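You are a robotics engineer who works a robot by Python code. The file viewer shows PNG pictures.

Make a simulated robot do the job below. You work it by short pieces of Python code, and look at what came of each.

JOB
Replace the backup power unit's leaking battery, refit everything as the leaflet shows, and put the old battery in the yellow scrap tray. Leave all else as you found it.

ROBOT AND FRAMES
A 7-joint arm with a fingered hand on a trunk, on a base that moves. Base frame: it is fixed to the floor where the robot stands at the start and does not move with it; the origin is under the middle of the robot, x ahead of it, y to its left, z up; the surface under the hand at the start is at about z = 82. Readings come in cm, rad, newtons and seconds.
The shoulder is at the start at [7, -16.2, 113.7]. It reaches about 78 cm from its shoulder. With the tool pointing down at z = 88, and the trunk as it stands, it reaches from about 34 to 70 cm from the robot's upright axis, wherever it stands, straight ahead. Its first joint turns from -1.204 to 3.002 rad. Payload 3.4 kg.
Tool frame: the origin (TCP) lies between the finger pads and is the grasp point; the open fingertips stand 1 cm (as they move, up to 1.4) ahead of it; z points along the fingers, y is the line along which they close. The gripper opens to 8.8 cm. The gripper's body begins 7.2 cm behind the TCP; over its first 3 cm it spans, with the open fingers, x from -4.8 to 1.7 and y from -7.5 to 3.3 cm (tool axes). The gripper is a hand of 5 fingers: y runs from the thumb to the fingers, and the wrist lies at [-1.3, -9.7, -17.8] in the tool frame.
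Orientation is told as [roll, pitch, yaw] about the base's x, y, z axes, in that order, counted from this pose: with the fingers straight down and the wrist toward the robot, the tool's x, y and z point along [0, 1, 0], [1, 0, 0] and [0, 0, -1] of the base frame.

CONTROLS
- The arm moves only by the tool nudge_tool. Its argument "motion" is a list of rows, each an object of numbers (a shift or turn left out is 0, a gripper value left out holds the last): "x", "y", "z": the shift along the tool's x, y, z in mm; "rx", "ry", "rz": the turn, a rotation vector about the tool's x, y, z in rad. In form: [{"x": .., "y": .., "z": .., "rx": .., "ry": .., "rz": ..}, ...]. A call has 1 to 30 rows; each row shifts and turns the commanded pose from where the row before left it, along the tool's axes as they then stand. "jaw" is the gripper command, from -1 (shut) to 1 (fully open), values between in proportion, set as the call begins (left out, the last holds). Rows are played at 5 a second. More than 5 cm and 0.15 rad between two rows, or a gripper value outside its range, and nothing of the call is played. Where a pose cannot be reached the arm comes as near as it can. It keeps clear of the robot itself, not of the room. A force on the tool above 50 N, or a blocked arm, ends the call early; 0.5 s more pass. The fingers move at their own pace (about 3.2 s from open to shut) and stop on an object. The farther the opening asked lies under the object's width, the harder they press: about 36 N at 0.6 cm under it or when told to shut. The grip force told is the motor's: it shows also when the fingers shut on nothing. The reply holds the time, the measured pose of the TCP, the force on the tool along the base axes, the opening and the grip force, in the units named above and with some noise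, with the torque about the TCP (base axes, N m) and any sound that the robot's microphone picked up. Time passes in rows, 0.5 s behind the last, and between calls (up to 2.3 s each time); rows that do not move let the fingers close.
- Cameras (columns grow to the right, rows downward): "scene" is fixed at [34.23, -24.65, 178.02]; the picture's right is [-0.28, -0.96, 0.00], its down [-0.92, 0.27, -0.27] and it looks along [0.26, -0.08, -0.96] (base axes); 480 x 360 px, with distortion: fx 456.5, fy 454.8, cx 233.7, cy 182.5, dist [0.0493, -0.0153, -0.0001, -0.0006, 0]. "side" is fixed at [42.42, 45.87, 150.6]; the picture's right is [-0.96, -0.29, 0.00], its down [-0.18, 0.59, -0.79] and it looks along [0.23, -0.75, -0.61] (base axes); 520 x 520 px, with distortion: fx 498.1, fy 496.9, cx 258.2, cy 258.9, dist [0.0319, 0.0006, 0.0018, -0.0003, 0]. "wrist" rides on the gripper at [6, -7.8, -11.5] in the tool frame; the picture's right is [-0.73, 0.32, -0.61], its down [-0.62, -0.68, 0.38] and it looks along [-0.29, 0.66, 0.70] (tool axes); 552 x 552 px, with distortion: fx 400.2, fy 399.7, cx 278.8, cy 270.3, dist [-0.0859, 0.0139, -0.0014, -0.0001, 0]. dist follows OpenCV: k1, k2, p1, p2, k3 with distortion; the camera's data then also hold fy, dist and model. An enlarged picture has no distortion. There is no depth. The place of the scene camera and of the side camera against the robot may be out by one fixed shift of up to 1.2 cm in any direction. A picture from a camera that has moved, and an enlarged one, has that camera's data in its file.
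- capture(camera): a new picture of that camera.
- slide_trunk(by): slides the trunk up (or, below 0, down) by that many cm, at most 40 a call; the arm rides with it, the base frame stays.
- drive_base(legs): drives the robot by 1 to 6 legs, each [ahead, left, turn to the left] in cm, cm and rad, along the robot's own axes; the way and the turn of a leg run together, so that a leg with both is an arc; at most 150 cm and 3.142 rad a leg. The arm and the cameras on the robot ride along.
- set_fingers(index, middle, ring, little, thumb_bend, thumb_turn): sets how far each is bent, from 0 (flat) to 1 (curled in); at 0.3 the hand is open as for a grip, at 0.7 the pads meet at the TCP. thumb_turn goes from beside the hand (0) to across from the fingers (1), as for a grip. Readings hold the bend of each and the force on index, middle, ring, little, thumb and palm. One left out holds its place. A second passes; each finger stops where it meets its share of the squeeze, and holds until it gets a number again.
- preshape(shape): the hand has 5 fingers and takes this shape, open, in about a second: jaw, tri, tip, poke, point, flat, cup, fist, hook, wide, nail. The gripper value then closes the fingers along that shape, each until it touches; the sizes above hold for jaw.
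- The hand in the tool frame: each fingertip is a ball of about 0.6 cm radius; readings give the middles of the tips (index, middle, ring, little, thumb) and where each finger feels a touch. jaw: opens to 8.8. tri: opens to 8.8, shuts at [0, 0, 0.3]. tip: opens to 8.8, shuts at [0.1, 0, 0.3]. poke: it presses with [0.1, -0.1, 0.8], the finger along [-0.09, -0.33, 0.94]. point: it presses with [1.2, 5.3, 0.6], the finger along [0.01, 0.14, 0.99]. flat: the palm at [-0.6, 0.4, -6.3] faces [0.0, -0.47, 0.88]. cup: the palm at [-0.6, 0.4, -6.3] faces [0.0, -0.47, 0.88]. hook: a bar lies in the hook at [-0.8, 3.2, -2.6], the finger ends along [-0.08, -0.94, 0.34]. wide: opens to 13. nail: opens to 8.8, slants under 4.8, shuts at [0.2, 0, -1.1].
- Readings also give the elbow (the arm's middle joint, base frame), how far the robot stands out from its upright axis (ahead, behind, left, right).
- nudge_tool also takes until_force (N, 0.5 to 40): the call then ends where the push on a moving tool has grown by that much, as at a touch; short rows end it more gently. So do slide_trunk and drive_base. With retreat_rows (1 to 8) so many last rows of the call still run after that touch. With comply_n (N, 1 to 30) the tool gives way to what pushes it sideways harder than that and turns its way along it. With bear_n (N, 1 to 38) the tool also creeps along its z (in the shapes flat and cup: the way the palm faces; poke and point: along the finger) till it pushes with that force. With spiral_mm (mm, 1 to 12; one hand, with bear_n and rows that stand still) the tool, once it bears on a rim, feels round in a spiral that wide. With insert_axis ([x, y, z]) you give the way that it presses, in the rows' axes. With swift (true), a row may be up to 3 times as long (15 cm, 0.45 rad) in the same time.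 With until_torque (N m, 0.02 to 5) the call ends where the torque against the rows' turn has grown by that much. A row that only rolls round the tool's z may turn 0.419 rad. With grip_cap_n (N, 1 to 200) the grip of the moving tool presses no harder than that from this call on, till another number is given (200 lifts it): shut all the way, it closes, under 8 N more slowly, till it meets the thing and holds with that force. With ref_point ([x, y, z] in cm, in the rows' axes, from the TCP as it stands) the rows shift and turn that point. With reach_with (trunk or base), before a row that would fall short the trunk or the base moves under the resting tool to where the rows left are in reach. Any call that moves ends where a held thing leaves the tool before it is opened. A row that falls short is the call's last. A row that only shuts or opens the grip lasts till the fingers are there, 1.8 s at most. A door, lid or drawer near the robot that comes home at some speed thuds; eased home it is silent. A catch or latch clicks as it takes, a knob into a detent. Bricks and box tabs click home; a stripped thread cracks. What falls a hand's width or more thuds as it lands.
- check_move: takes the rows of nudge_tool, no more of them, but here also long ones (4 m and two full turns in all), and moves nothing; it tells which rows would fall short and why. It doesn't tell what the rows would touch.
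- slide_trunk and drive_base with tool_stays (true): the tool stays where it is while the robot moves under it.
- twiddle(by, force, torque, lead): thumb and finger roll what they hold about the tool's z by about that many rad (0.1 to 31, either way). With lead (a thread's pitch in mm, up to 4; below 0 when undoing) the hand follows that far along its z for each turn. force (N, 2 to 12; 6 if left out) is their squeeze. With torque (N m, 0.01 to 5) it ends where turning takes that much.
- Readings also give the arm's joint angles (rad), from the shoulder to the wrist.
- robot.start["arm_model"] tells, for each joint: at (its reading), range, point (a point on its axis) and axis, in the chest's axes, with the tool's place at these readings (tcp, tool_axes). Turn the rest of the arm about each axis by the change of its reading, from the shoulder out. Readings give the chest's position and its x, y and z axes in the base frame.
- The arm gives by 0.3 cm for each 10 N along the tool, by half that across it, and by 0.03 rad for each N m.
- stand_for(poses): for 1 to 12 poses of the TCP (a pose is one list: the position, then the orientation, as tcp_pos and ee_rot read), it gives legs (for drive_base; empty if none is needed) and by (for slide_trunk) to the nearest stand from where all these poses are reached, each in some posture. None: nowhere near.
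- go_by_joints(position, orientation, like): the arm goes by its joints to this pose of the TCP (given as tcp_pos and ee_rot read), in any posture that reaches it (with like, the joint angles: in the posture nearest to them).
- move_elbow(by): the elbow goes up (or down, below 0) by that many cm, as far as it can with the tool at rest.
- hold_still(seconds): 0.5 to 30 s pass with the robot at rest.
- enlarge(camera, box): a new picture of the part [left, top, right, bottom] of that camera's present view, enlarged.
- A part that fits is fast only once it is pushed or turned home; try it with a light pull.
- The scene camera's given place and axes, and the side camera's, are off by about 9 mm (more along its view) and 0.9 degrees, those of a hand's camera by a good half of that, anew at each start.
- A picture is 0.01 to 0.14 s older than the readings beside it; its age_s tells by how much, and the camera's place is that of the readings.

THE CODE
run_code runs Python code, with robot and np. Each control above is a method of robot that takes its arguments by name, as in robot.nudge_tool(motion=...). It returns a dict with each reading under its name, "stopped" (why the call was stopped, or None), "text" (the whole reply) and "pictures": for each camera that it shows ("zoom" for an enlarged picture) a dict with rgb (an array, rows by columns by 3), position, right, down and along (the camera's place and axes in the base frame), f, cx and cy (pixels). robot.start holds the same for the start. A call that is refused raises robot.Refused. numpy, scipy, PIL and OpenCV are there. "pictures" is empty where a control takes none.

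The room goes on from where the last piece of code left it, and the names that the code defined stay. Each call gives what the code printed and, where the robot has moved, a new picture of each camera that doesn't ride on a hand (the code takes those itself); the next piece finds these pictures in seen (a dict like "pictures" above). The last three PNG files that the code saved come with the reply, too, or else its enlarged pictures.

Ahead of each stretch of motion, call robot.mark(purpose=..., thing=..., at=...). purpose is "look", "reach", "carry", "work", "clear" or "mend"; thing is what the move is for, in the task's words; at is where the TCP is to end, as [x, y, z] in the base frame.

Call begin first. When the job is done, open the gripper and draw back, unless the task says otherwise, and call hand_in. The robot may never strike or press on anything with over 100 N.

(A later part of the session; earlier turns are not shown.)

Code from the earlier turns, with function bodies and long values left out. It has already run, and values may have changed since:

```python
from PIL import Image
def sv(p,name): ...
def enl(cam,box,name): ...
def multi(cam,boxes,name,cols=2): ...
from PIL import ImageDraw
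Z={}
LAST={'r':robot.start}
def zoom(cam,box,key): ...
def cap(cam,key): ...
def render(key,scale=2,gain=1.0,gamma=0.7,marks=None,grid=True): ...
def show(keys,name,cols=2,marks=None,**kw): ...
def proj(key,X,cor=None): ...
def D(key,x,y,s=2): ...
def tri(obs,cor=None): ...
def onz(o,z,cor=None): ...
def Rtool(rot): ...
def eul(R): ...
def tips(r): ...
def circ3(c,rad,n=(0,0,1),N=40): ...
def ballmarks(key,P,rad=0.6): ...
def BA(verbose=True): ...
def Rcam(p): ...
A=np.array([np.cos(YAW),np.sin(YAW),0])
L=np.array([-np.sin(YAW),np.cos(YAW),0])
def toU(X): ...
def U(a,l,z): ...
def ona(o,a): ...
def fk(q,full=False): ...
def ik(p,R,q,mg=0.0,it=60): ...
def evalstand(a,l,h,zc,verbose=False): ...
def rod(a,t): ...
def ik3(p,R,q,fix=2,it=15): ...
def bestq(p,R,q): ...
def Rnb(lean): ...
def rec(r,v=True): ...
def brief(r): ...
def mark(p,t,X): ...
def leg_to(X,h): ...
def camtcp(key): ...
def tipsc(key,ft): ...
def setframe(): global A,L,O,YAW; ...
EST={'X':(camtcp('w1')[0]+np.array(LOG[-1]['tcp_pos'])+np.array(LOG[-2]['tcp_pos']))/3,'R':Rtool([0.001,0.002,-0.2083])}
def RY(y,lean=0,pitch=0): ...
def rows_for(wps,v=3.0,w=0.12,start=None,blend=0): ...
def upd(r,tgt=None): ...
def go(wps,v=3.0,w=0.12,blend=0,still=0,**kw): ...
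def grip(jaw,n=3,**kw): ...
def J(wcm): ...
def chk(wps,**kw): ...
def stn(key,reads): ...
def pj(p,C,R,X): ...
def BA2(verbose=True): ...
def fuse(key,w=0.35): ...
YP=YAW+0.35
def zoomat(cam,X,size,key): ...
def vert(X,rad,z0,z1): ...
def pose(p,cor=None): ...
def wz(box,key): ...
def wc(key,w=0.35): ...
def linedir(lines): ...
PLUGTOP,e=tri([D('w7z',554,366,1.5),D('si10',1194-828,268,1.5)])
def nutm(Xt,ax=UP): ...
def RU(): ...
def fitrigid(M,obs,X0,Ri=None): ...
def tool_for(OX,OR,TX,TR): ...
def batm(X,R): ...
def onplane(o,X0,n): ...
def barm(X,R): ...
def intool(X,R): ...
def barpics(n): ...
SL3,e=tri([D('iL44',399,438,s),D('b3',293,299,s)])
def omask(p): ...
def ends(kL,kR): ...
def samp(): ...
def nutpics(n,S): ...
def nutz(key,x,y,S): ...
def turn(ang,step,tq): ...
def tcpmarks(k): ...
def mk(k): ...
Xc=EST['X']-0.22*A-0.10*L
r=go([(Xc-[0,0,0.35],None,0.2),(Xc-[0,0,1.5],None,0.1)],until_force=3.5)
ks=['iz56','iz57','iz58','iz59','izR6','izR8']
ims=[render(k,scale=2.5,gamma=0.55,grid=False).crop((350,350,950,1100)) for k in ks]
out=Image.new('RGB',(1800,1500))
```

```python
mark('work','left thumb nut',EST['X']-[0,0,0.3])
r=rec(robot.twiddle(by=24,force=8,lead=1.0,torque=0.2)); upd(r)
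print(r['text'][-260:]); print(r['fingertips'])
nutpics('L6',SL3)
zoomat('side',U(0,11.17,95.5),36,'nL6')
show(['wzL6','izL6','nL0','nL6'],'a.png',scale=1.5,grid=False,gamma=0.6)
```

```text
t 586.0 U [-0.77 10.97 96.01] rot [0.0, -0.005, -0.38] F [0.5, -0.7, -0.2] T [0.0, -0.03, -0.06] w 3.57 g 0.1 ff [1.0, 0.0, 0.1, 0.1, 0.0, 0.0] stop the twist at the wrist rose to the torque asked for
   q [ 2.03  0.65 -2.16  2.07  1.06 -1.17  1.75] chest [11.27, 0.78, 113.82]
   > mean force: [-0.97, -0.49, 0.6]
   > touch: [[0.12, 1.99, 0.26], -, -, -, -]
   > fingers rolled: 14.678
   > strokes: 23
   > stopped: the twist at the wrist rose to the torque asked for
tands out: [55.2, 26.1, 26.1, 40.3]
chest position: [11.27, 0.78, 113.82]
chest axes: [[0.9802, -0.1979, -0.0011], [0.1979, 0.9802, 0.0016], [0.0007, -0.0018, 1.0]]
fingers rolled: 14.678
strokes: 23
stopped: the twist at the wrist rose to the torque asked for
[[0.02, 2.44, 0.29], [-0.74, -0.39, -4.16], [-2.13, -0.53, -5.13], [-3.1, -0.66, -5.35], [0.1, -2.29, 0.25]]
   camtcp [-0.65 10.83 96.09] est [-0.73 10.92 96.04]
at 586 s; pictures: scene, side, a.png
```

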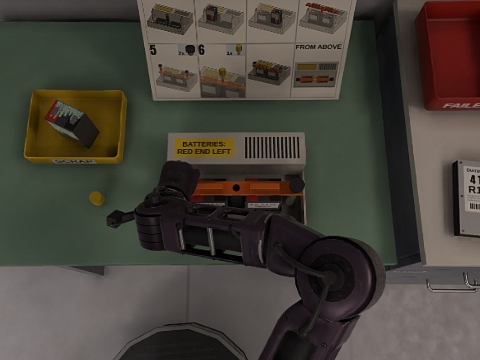

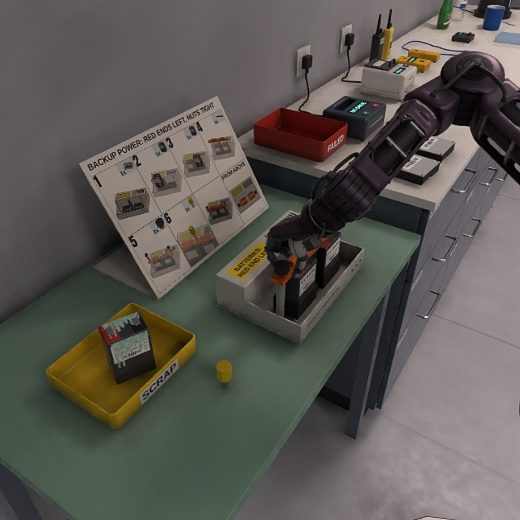

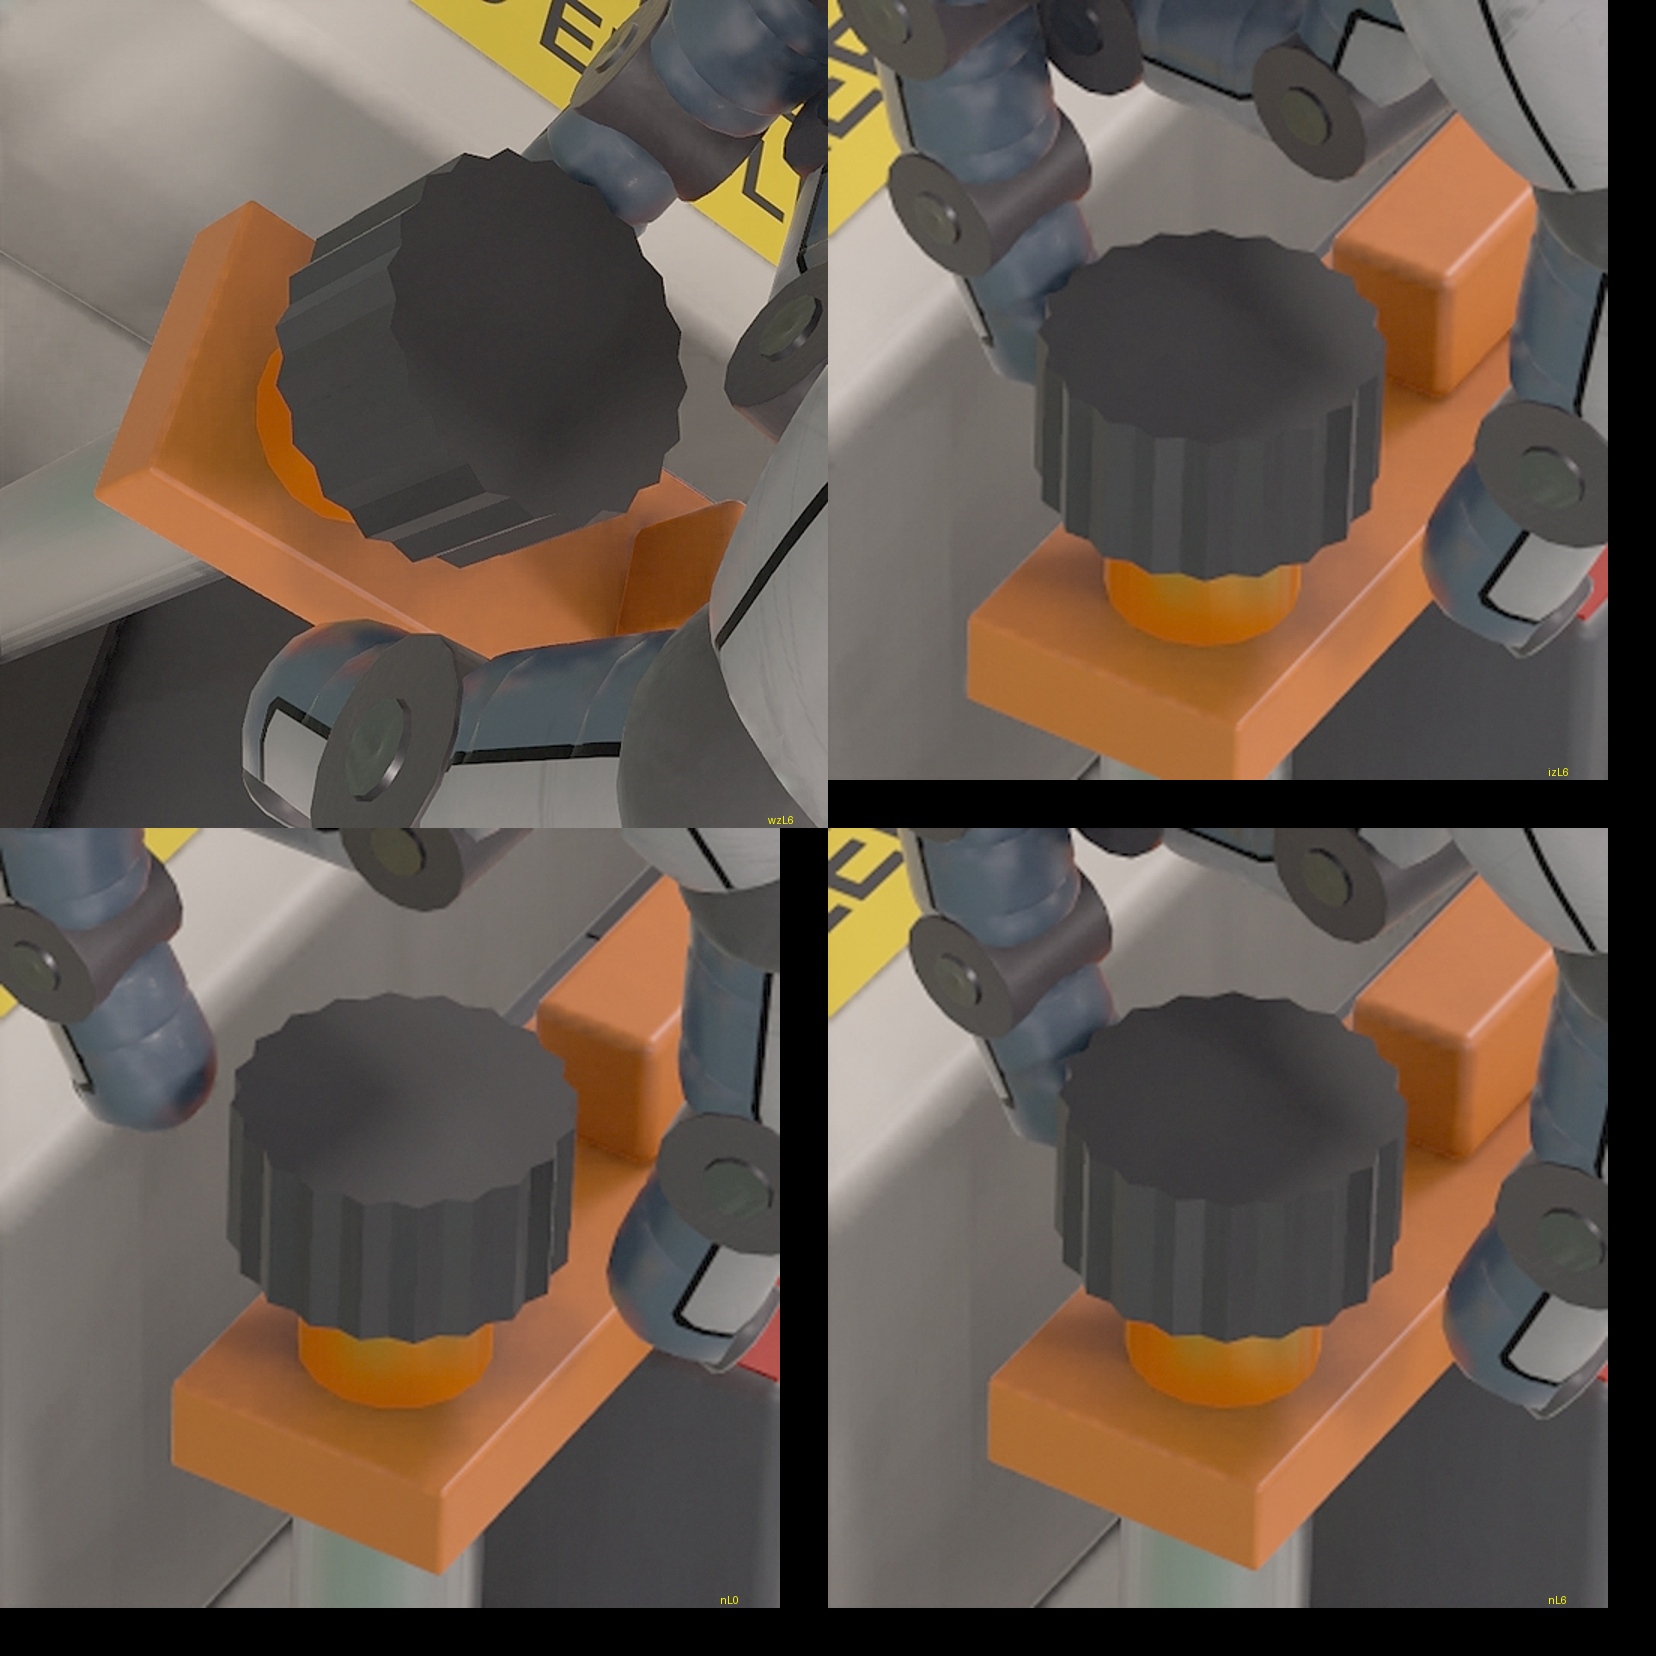

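```python
ims=[render(k,scale=5,gamma=0.55,grid=False).crop((700,480,2000,2050)) for k in ['nL0','nL6']]
out=Image.new('RGB',(2600,1570))
for i,im in enumerate(ims): out.paste(im,(i*1300,0))
d=ImageDraw.Draw(out)
for y in (66,1232,1455): d.line([(0,y),(2600,y)],fill=(0,255,0))
out.resize((1950,1177)).save('a.png')
for k in ['nL0','nL6']:
    a=Z[k]['rgb'].astype(float)
    pr=a[378:396,255:275].mean(1)
    print(k,np.round(pr[:,0]).astype(int),np.round(pr[:,2]).astype(int))
    # mean lower edge of the black head against the collar
    red=a[320:355,205:322,0]-a[320:355,205:322,2]; fr=np.clip(red/np.maximum(red[-5:].mean(0),1)*1.3,0,1); print('  head lower edge',320+(1-fr).sum(0).mean())
```

```text
nL0 [122 122 122 122 122 123 124 120 104  86  78  80  83  86  88  88  89  90] [0 0 0 0 0 0 1 5 4 3 5 8 8 8 8 8 7 7]
  head lower edge 337.9922557915535
nL6 [129 129 129 129 129 129 126 119 104  89  84  86  90  92  93  93  94  95] [ 0  0  0  0  0  1  2  5  5  4  6  9  9 10  9  9  9  9]
  head lower edge 337.3919570300854
at 586 s; pictures: a.png
```

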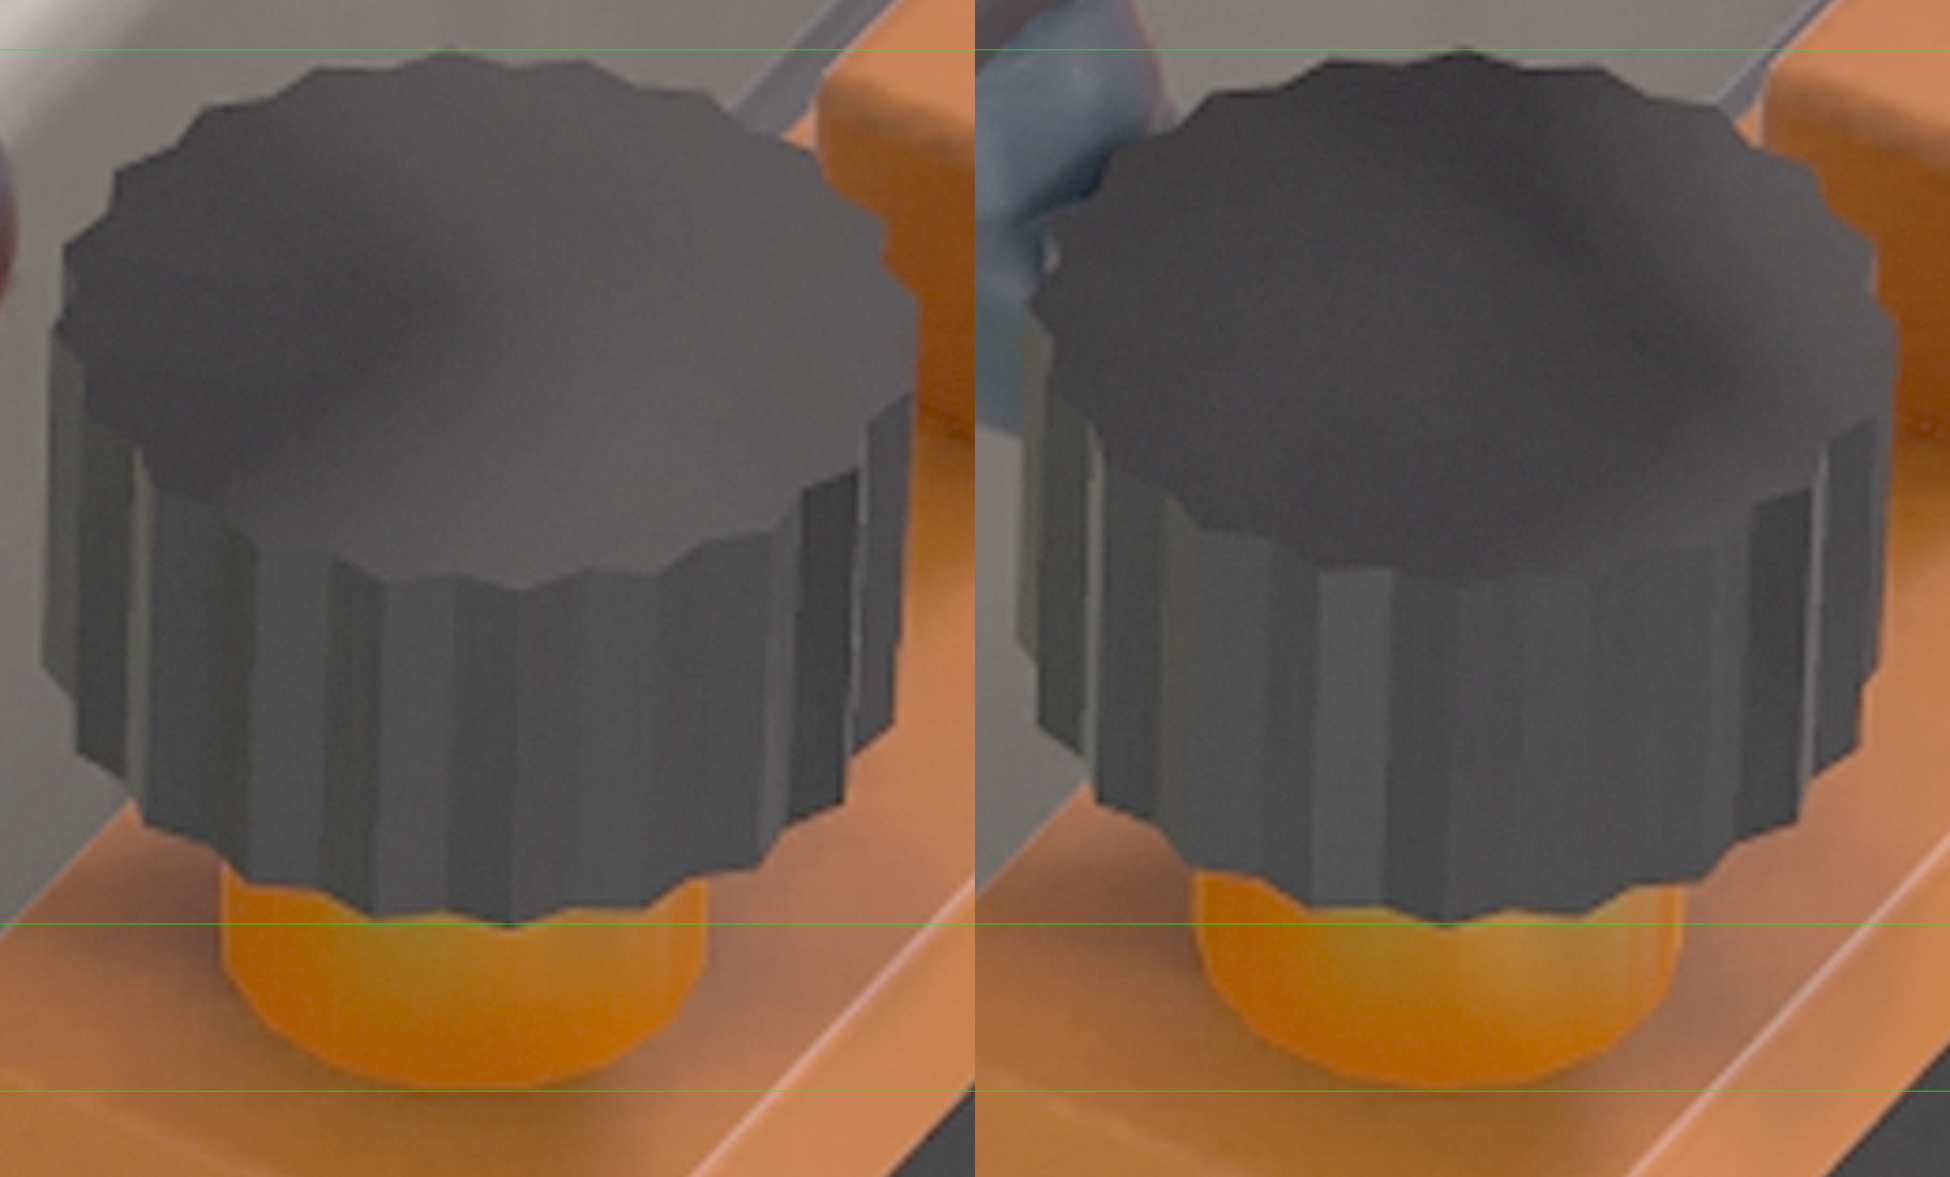

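```python
XN=U(-0.01,11.14,96.28)
mark('reach','left thumb nut',XN)
X0=EST['X'].copy()
r=go([(X0+0.45*A+[0,0,0.4],None,0.4),(XN+[0,0,1.4],RY(-0.15),1.0),(XN+[0,0,2.5],RY(0.2),1.0)],jaw=J(5.5))
r=rec(robot.preshape(shape='tri'),False); upd(r,(EST['X'],EST['R']))
r=go([(XN,RY(0.45),0.45)],jaw=J(4.0),still=1)
nutpics('L7',SL3)
show(['wzL7','izL7','wzR7'],'a.png',scale=1.5,grid=False,gamma=0.6)
```

```text
t 587.9 U [ 0.1  11.08 98.79] rot [-0.001, 0.0, 0.197] F [1.8, 1.2, 0.5] T [-0.02, -0.01, 0.01] w 5.83 g 0.1 ff [0.0, 0.0, 0.0, 0.0, 0.0, 0.0] stop None
   q [ 2.09  0.78 -2.16  1.99  1.28 -0.79  0.96] chest [11.13, 0.68, 113.96]
   > joints allow a turn about the tool's z of: [1.92, -1.745]
   target [-0.01 11.14 98.78] rows 7
t 590.5 U [ 0.05 11.26 96.4 ] rot [0.001, 0.0, 0.457] F [-0.5, 0.2, -0.3] T [-0.02, 0.01, -0.01] w 3.97 g 0.2 ff [0.0, 0.0, 0.0, 0.0, 0.0, 0.1] stop None
   q [ 2.03  0.81 -2.19  1.92  1.45 -0.62  0.53] chest [11.14, 0.68, 113.97]
   > joints allow a turn about the tool's z of: [2.269, -1.396]
   target [-0.01 11.14 96.28] rows 7
   camtcp [ 0.15 11.2  96.44] est [ 0.06 11.19 96.36]
at 590 s; pictures: scene, side, a.png
```

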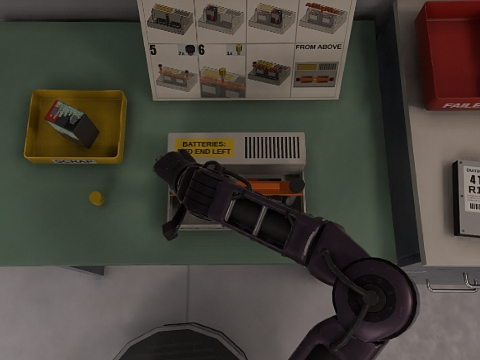

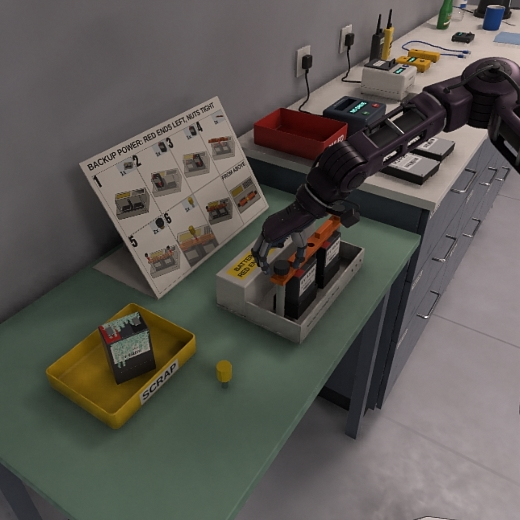

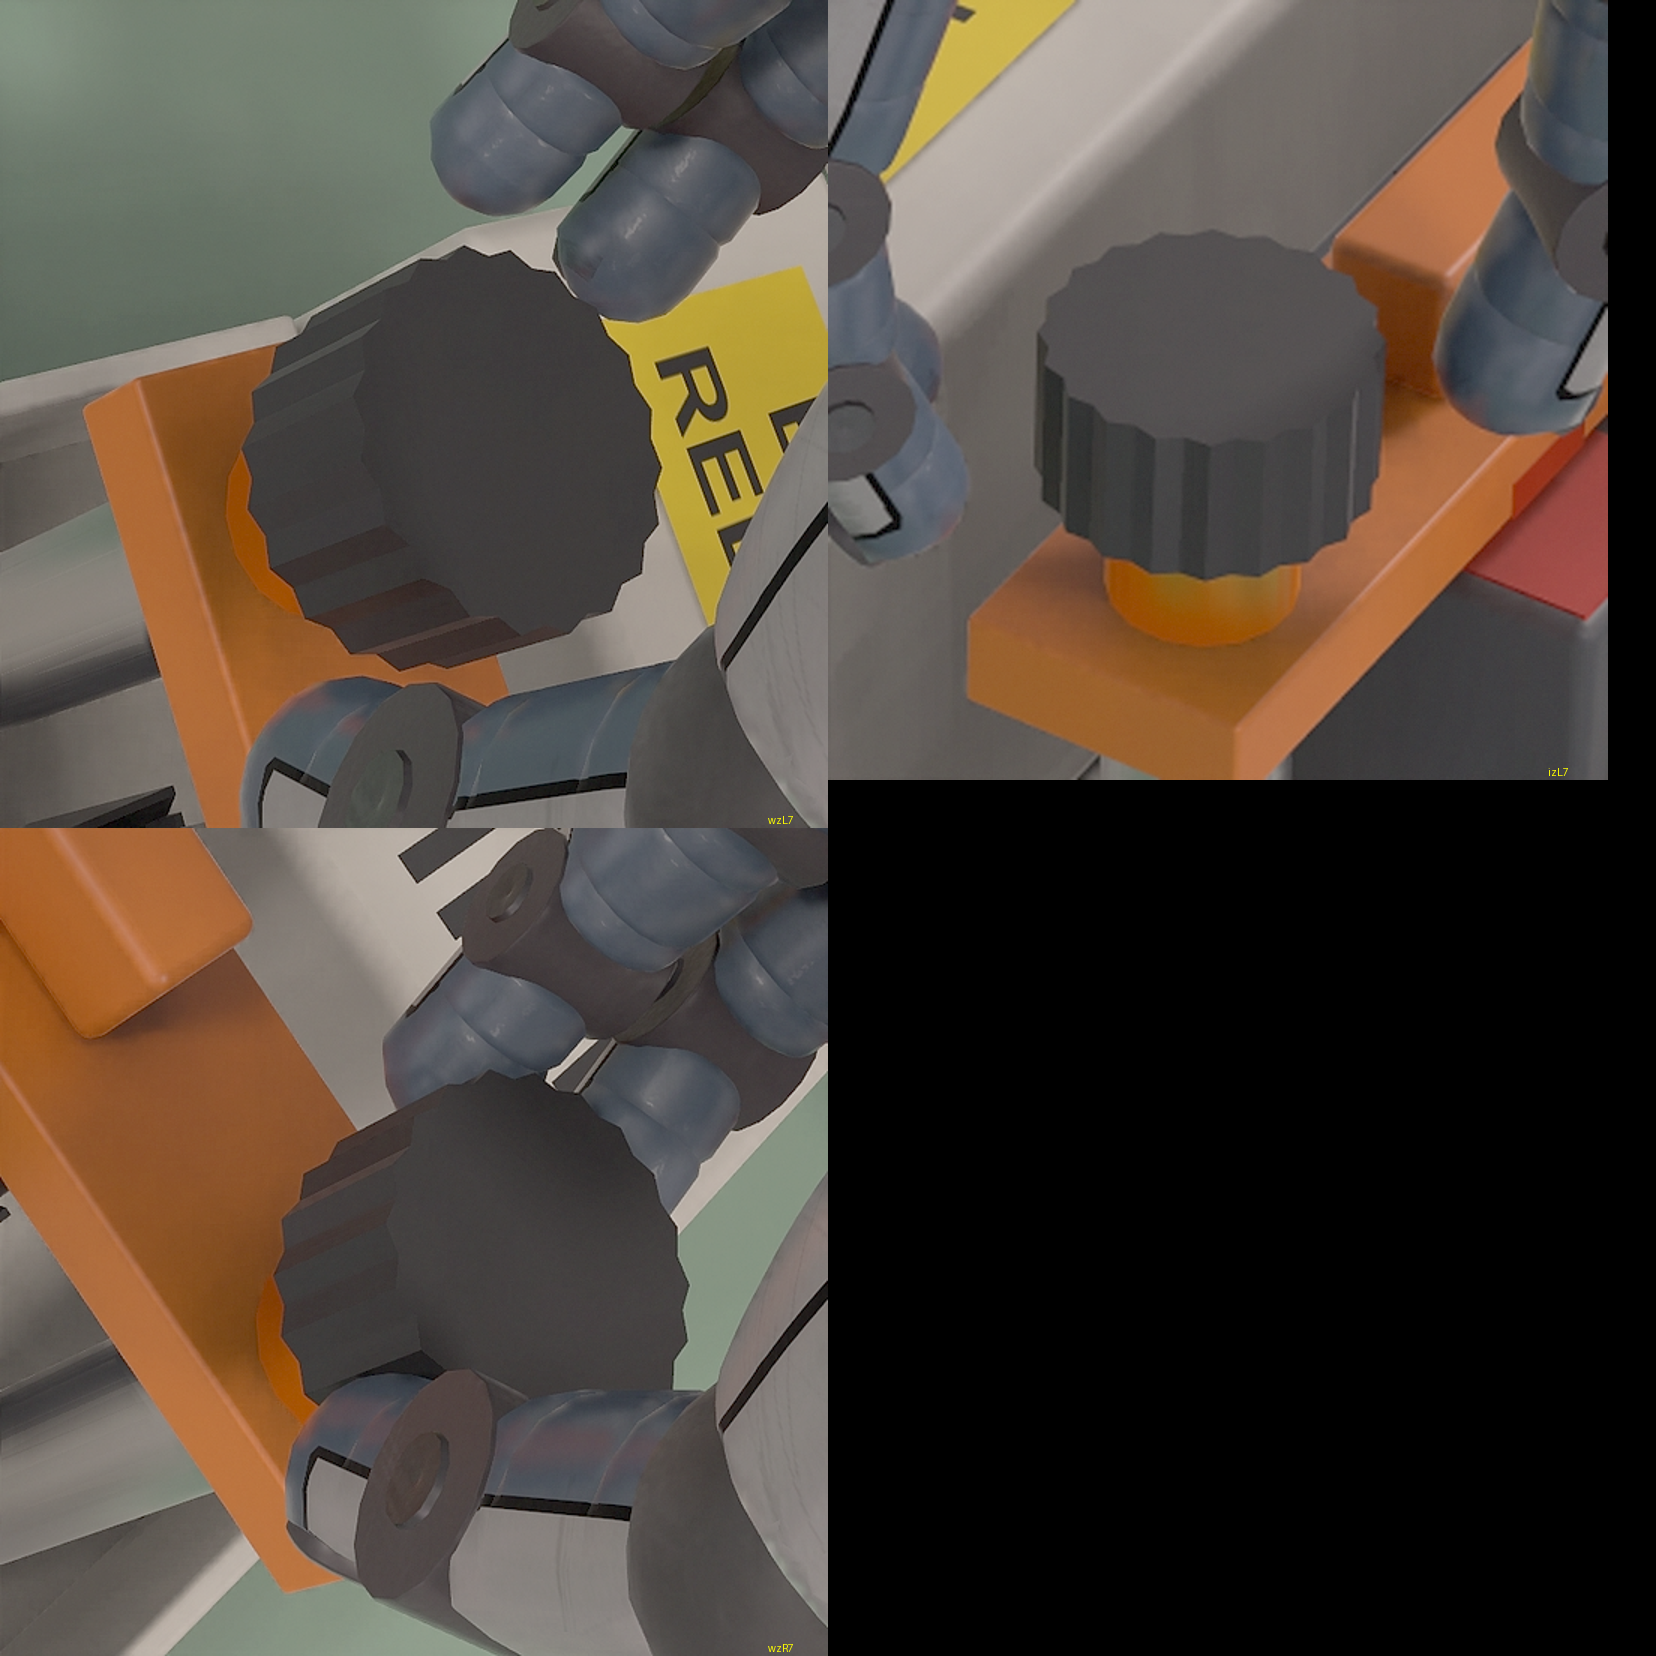

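```python
Xg=EST['X']+EST['R']@np.array([0.13,-0.08,0.10])
mark('work','left thumb nut',Xg)
r=go([(Xg,None)],still=6,jaw=-1,grip_cap_n=26)
ff=[v for k,v in r.items() if 'finger' in k and 'force' in k][0]
assert min(ff[0],ff[1],ff[4])>3,ff
r=rec(robot.nudge_tool(motion=[{'rz':0.04}]*25,until_torque=0.25)); upd(r)
print(r['fingertips'])
wz([195,265,355,425],'wzL8'); zoomat('side',U(0,11.17,95.5),36,'nL8')
show(['wzL8','nL8','nL0','nL6'],'a.png',scale=1.5,grid=False,gamma=0.6)
```

```text
t 592.3 U [-0.2  11.39 96.2 ] rot [0.001, -0.002, 0.458] F [-2.0, 3.4, -0.1] T [0.05, -0.07, 0.06] w 1.79 g 26.4 ff [14.7, 10.8, 0.0, 0.0, 23.5, 0.0] stop None
   q [ 2.01  0.82 -2.16  1.93  1.44 -0.64  0.55] chest [11.14, 0.88, 113.77]
   > mean force: [-0.16, 0.59, -0.18]
   > touch: [[0.36, 1.36, 0.49], [-0.81, 1.28, 0.29], -, -, [-0.1, -1.26, 0.22]]
   > joints allow a turn about the tool's z of: [2.269, -1.396]
   target [-0.09 11.23 96.26] rows 7
t 597.1 U [-0.34 11.42 96.2 ] rot [0.005, 0.0, -0.139] F [-0.3, -3.4, -0.5] T [0.02, 0.02, 0.31] w 1.63 g 26.2 ff [13.5, 11.5, 0.1, 0.0, 23.0, 0.1] stop stopped in row 16: the torque grew by the amount asked; the commanded pose is now the measured one
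   q [ 2.    0.72 -2.12  2.05  1.06 -1.03  1.46] chest [11.28, 0.85, 113.79]
   > touch: [[0.77, 0.93, 0.3], [-0.83, 1.42, 0.36], -, -, [-0.07, -1.2, 0.21]]
   > joints allow a turn about the tool's z of: [1.571, -2.094]
   > stopped in row 16: the torque grew by the amount asked; the commanded pose is now the measured one
[[0.95, 1.21, 0.27], [-0.9, 1.77, 0.31], [-2.11, -0.38, -5.58], [-3.15, -0.6, -6.02], [-0.1, -1.55, 0.24]]
at 597 s; pictures: scene, side, a.png
```

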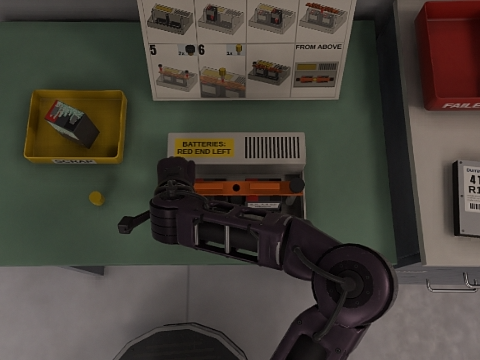

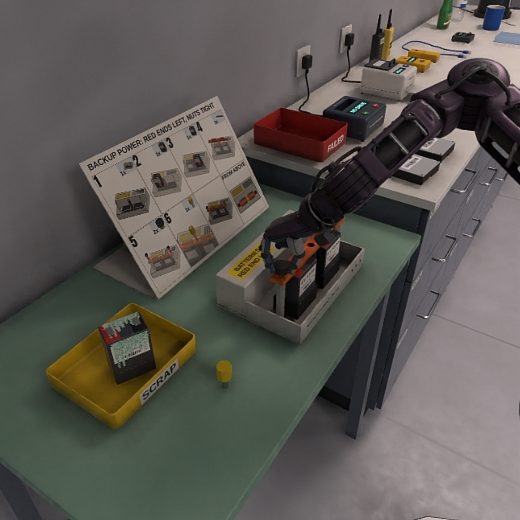

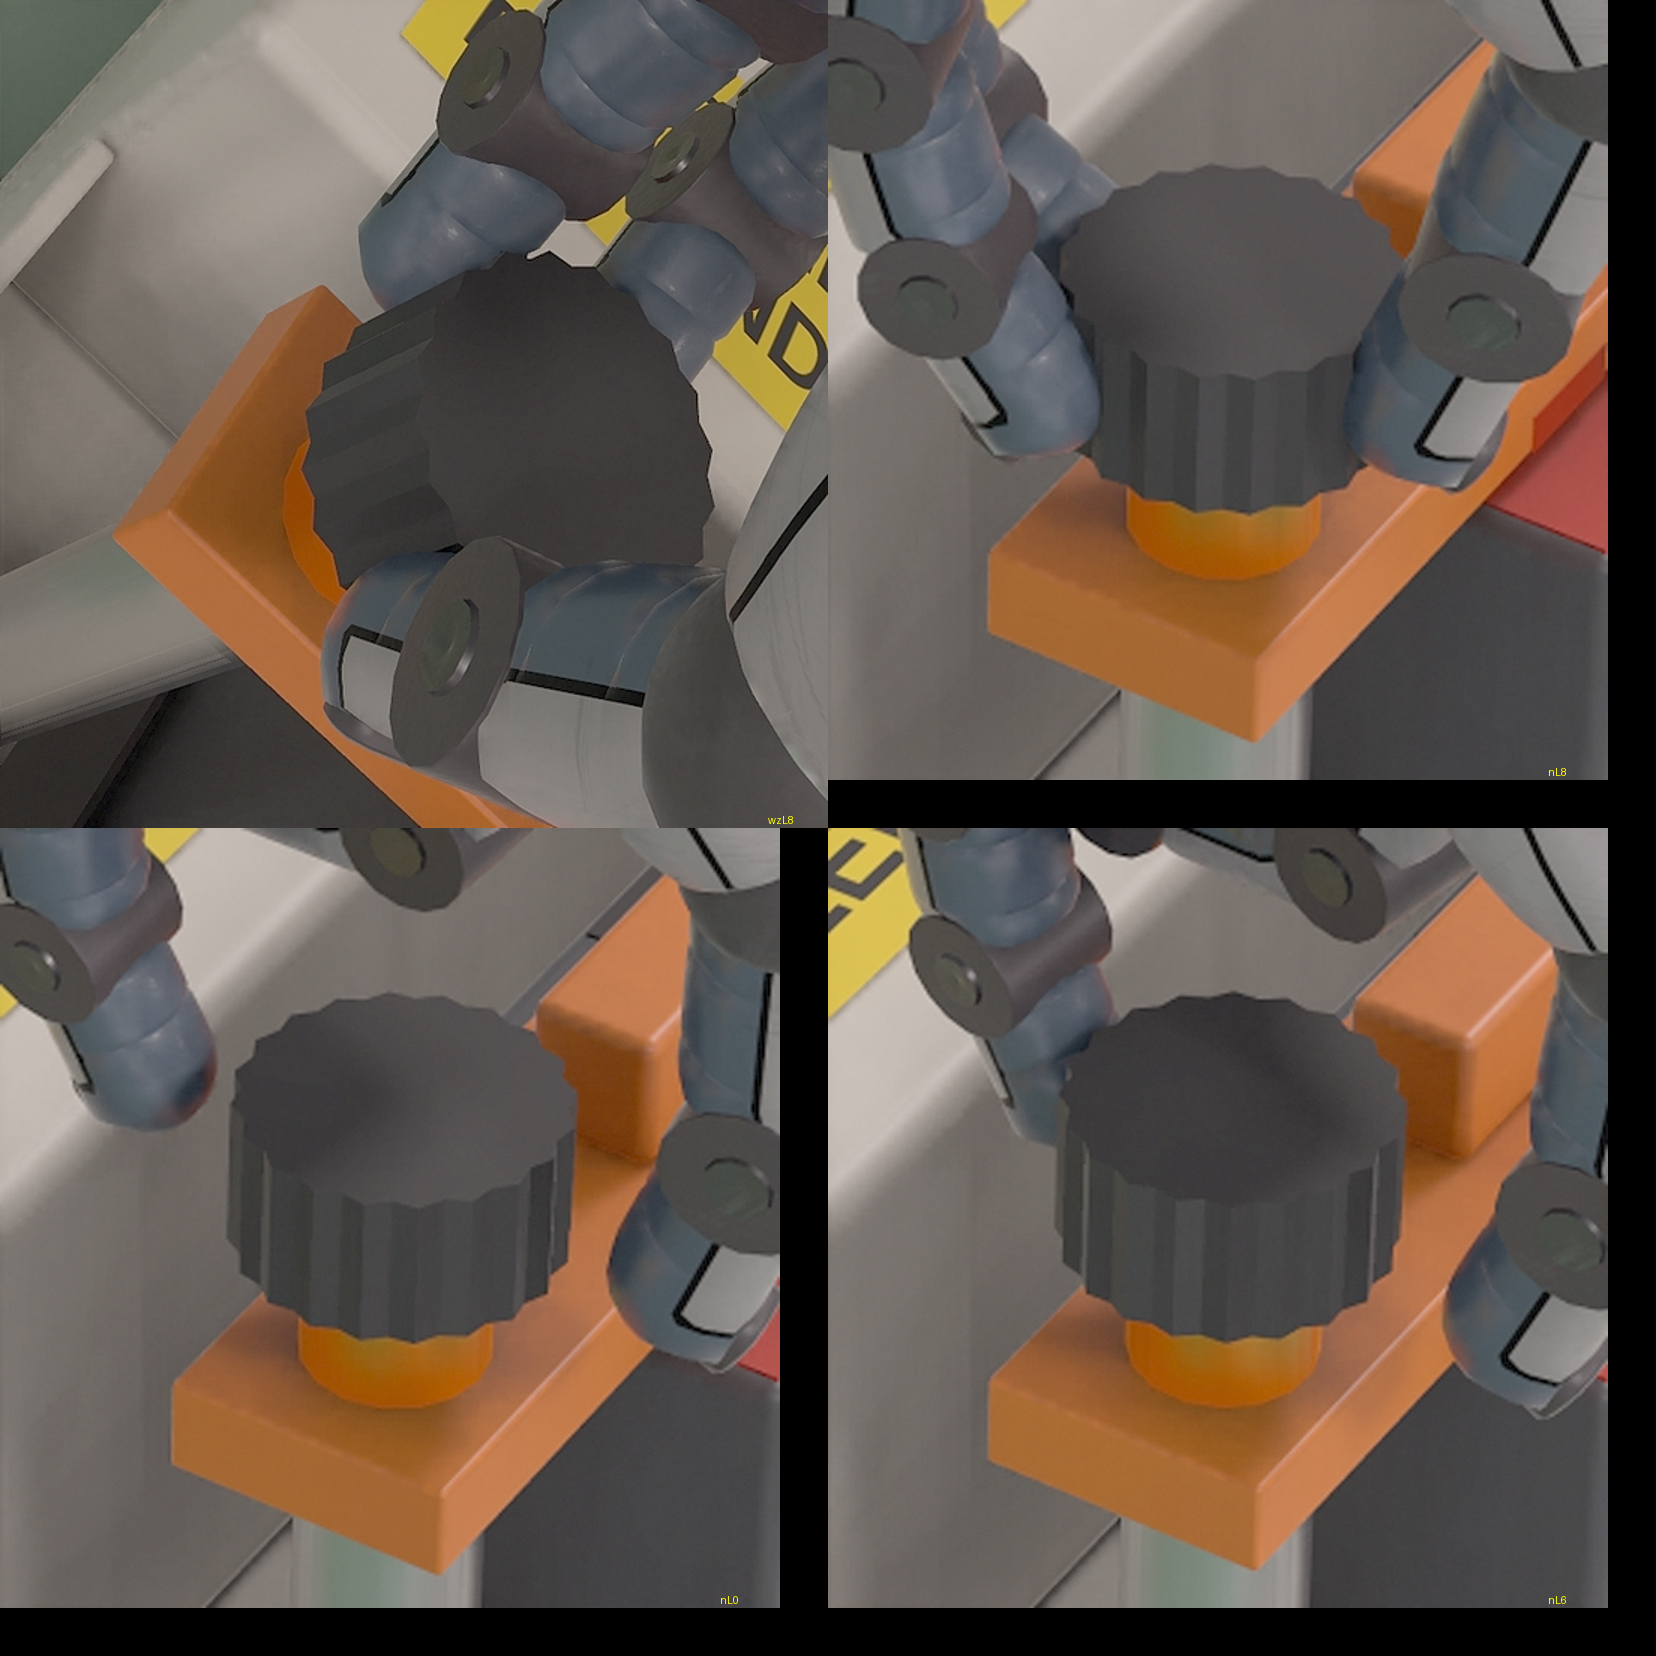

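```python
zoomat('scene',U(0,0,94.1),30,'sH1'); zoomat('side',U(0,0,94.1),36,'iH1')
mark('clear','left thumb nut',U(-0.1,11.3,99.4))
grip(J(4.4),4)
XP=U(0.12,28.61,86.4)
mark('reach','yellow plug',XP)
wps=[(U(-0.15,11.3,99.4),None,1.2),(U(0,17,99.2),RY(-0.05),3.0),(U(0.12,27.5,94.5),RY(YP),3.0),(XP+[0,0,4.3],RY(YP),1.6)]
chk(wps)
r=go(wps,blend=1)
wc('wP1'); u,v=proj('wP1',PLUGTOP); wz([u-70,v-70,u+70,v+70],'wP1z'); zoomat('side',PLUGTOP-[0,0,1.5],50,'iP1'); zoomat('side',U(0,11.17,95.5),36,'nL9')
show(['wP1z','iP1','sH1','iH1'],'a.png',scale=1.5,grid=False,gamma=0.6,marks=lambda k:[proj(k,circ3(PLUGTOP,1.27)),proj(k,PLUGTOP)] if 'P1' in k else [proj(k,circ3(U(0,0,94.1),0.72))])
```

```text
t 598.9 U [-0.15 11.36 96.23] rot [0.005, -0.001, -0.15] F [0.0, 0.1, 0.1] T [-0.02, 0.0, -0.02] w 4.4 g 0.1 ff [0.0, 0.1, 0.0, 0.0, 0.0, 0.0] stop None
   q [ 2.    0.72 -2.12  2.05  1.06 -1.03  1.47] chest [11.25, 0.83, 113.79]
   > mean force: [0.21, -1.02, 0.1]
   > joints allow a turn about the tool's z of: [1.571, -2.094]
   tips [[0.55, 2.84, 0.29], [-0.71, 2.88, 0.28], [-2.05, -0.67, -4.58], [-3.12, -0.73, -5.22], [0.1, -2.87, 0.15]]
every row is in reach
fingertips at the last pose, as now bent (base frame): [[67.1, -2.7, 90.4], [67.2, -4.0, 90.4], [63.9, -5.7, 95.3], [63.9, -6.7, 95.9], [61.5, -3.7, 90.5]]
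t 601.7 U [ 0.11 28.51 90.64] rot [-0.001, 0.0, 0.07] F [-0.1, 0.0, 0.7] T [-0.04, 0.01, 0.02] w 4.4 g 0.0 ff [0.0, 0.1, 0.0, 0.0, 0.1, 0.0] stop None
   q [ 1.78  0.23 -2.04  1.72  1.   -0.97  1.51] chest [11.25, 0.88, 113.85]
   > joints allow a turn about the tool's z of: [1.396, -0.524]
   target [ 0.12 28.61 90.7 ] rows 12
   camtcp [ 0.14 28.44 90.83] est [ 0.12 28.53 90.74]
at 602 s; pictures: scene, side, a.png
```

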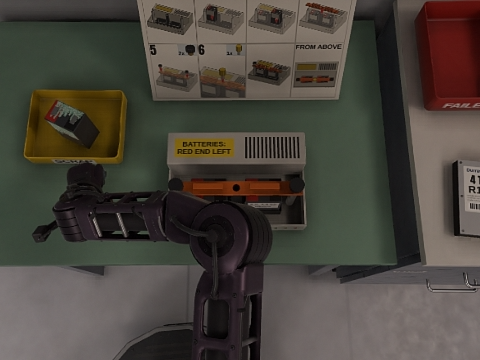

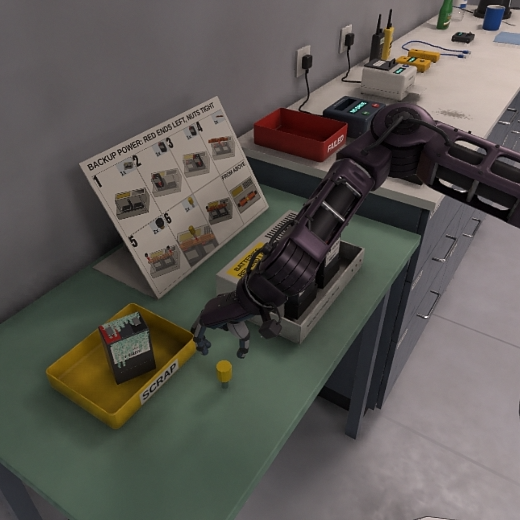

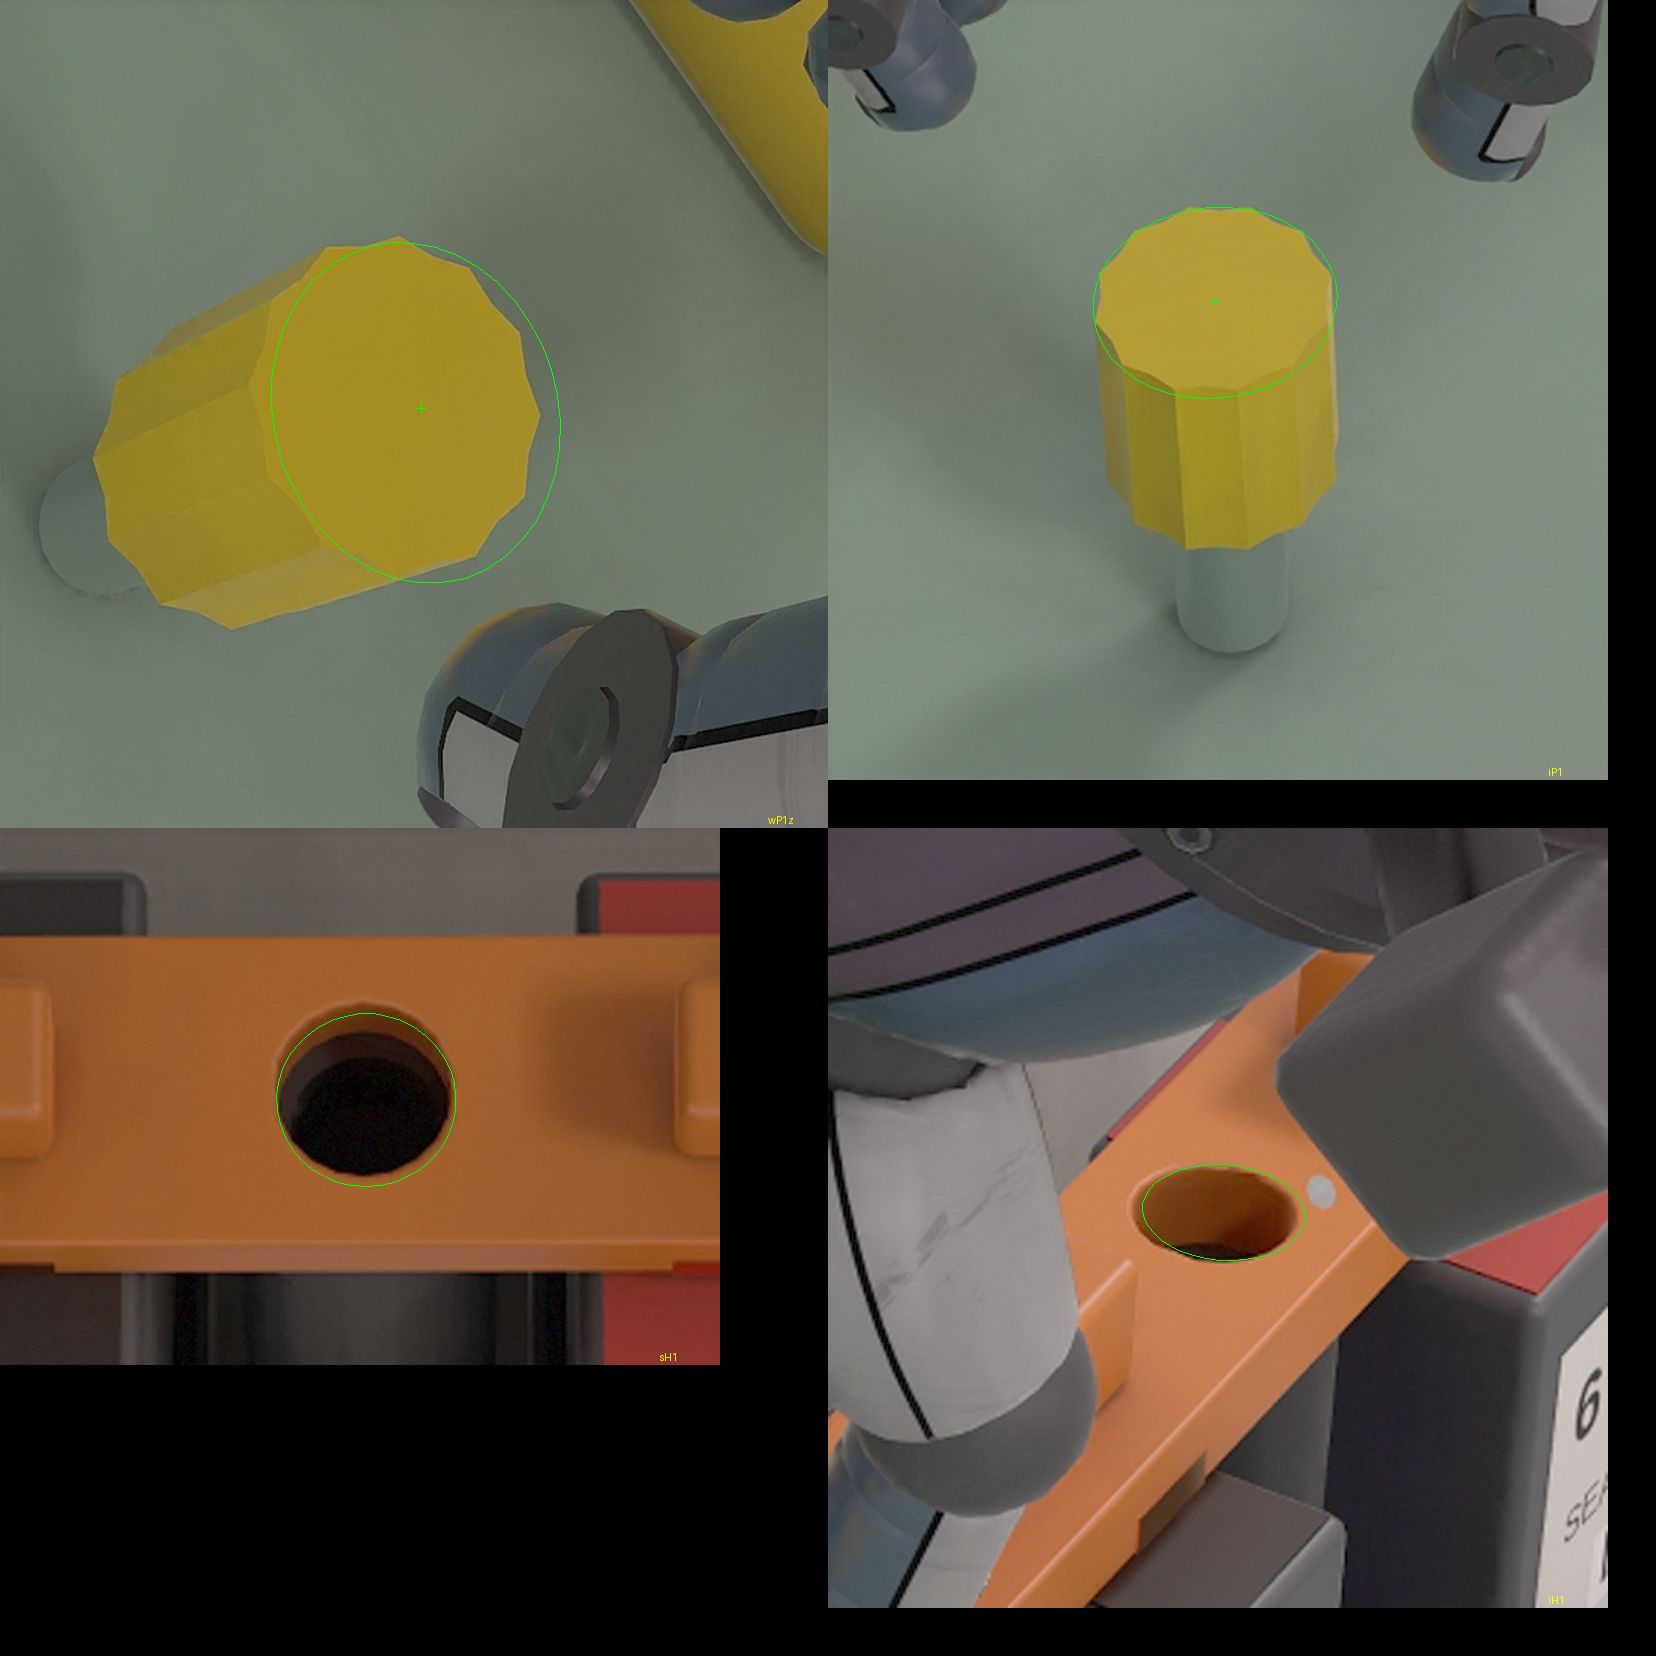

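```python
print(LAST['r']['elbow'])
XP=U(0.06,28.68,86.3)
r=go([(XP+[0,0,1.3],RY(YP),1.0),(XP,RY(YP),0.6)],jaw=J(4.0),still=1)
wc('wP2'); wz([215,255,375,415],'wP2z'); zoomat('side',PLUGTOP-[0,0,1.5],50,'iP2')
print(r['fingertips'])
def mk(k):
    if k=='w3z': return []
    X,R=EST['X'],EST['R']
    if k.startswith('w'):
        return []
    return ballmarks(k,[X+R@np.array(r['fingertips'][i]) for i in (0,1,4)])+[proj(k,circ3(np.r_[X[:2],87.1],1.27))]
show(['wP2z','iP2','w3z'],'a.png',scale=1.5,grid=False,gamma=0.6,marks=mk)
```

```text
[43.56, -26.59, 119.1]
t 603.6 U [ 0.23 28.81 86.2 ] rot [0.002, 0.0, 0.066] F [-0.2, 0.4, 0.1] T [0.03, -0.01, -0.01] w 3.87 g 0.1 ff [0.1, 0.0, 0.1, 0.0, 0.1, 0.0] stop None
   q [ 1.65  0.22 -2.02  1.67  0.88 -0.98  1.53] chest [11.26, 0.81, 113.94]
   > joints allow a turn about the tool's z of: [1.396, -0.524]
   target [ 0.06 28.68 86.3 ] rows 8
   camtcp [ 0.17 28.78 86.32] est [ 0.13 28.74 86.29]
[[0.69, 2.61, 0.45], [-0.7, 2.56, 0.33], [-2.05, -0.67, -4.58], [-2.97, -0.73, -5.22], [0.02, -2.7, 0.33]]
at 604 s; pictures: scene, side, a.png
```

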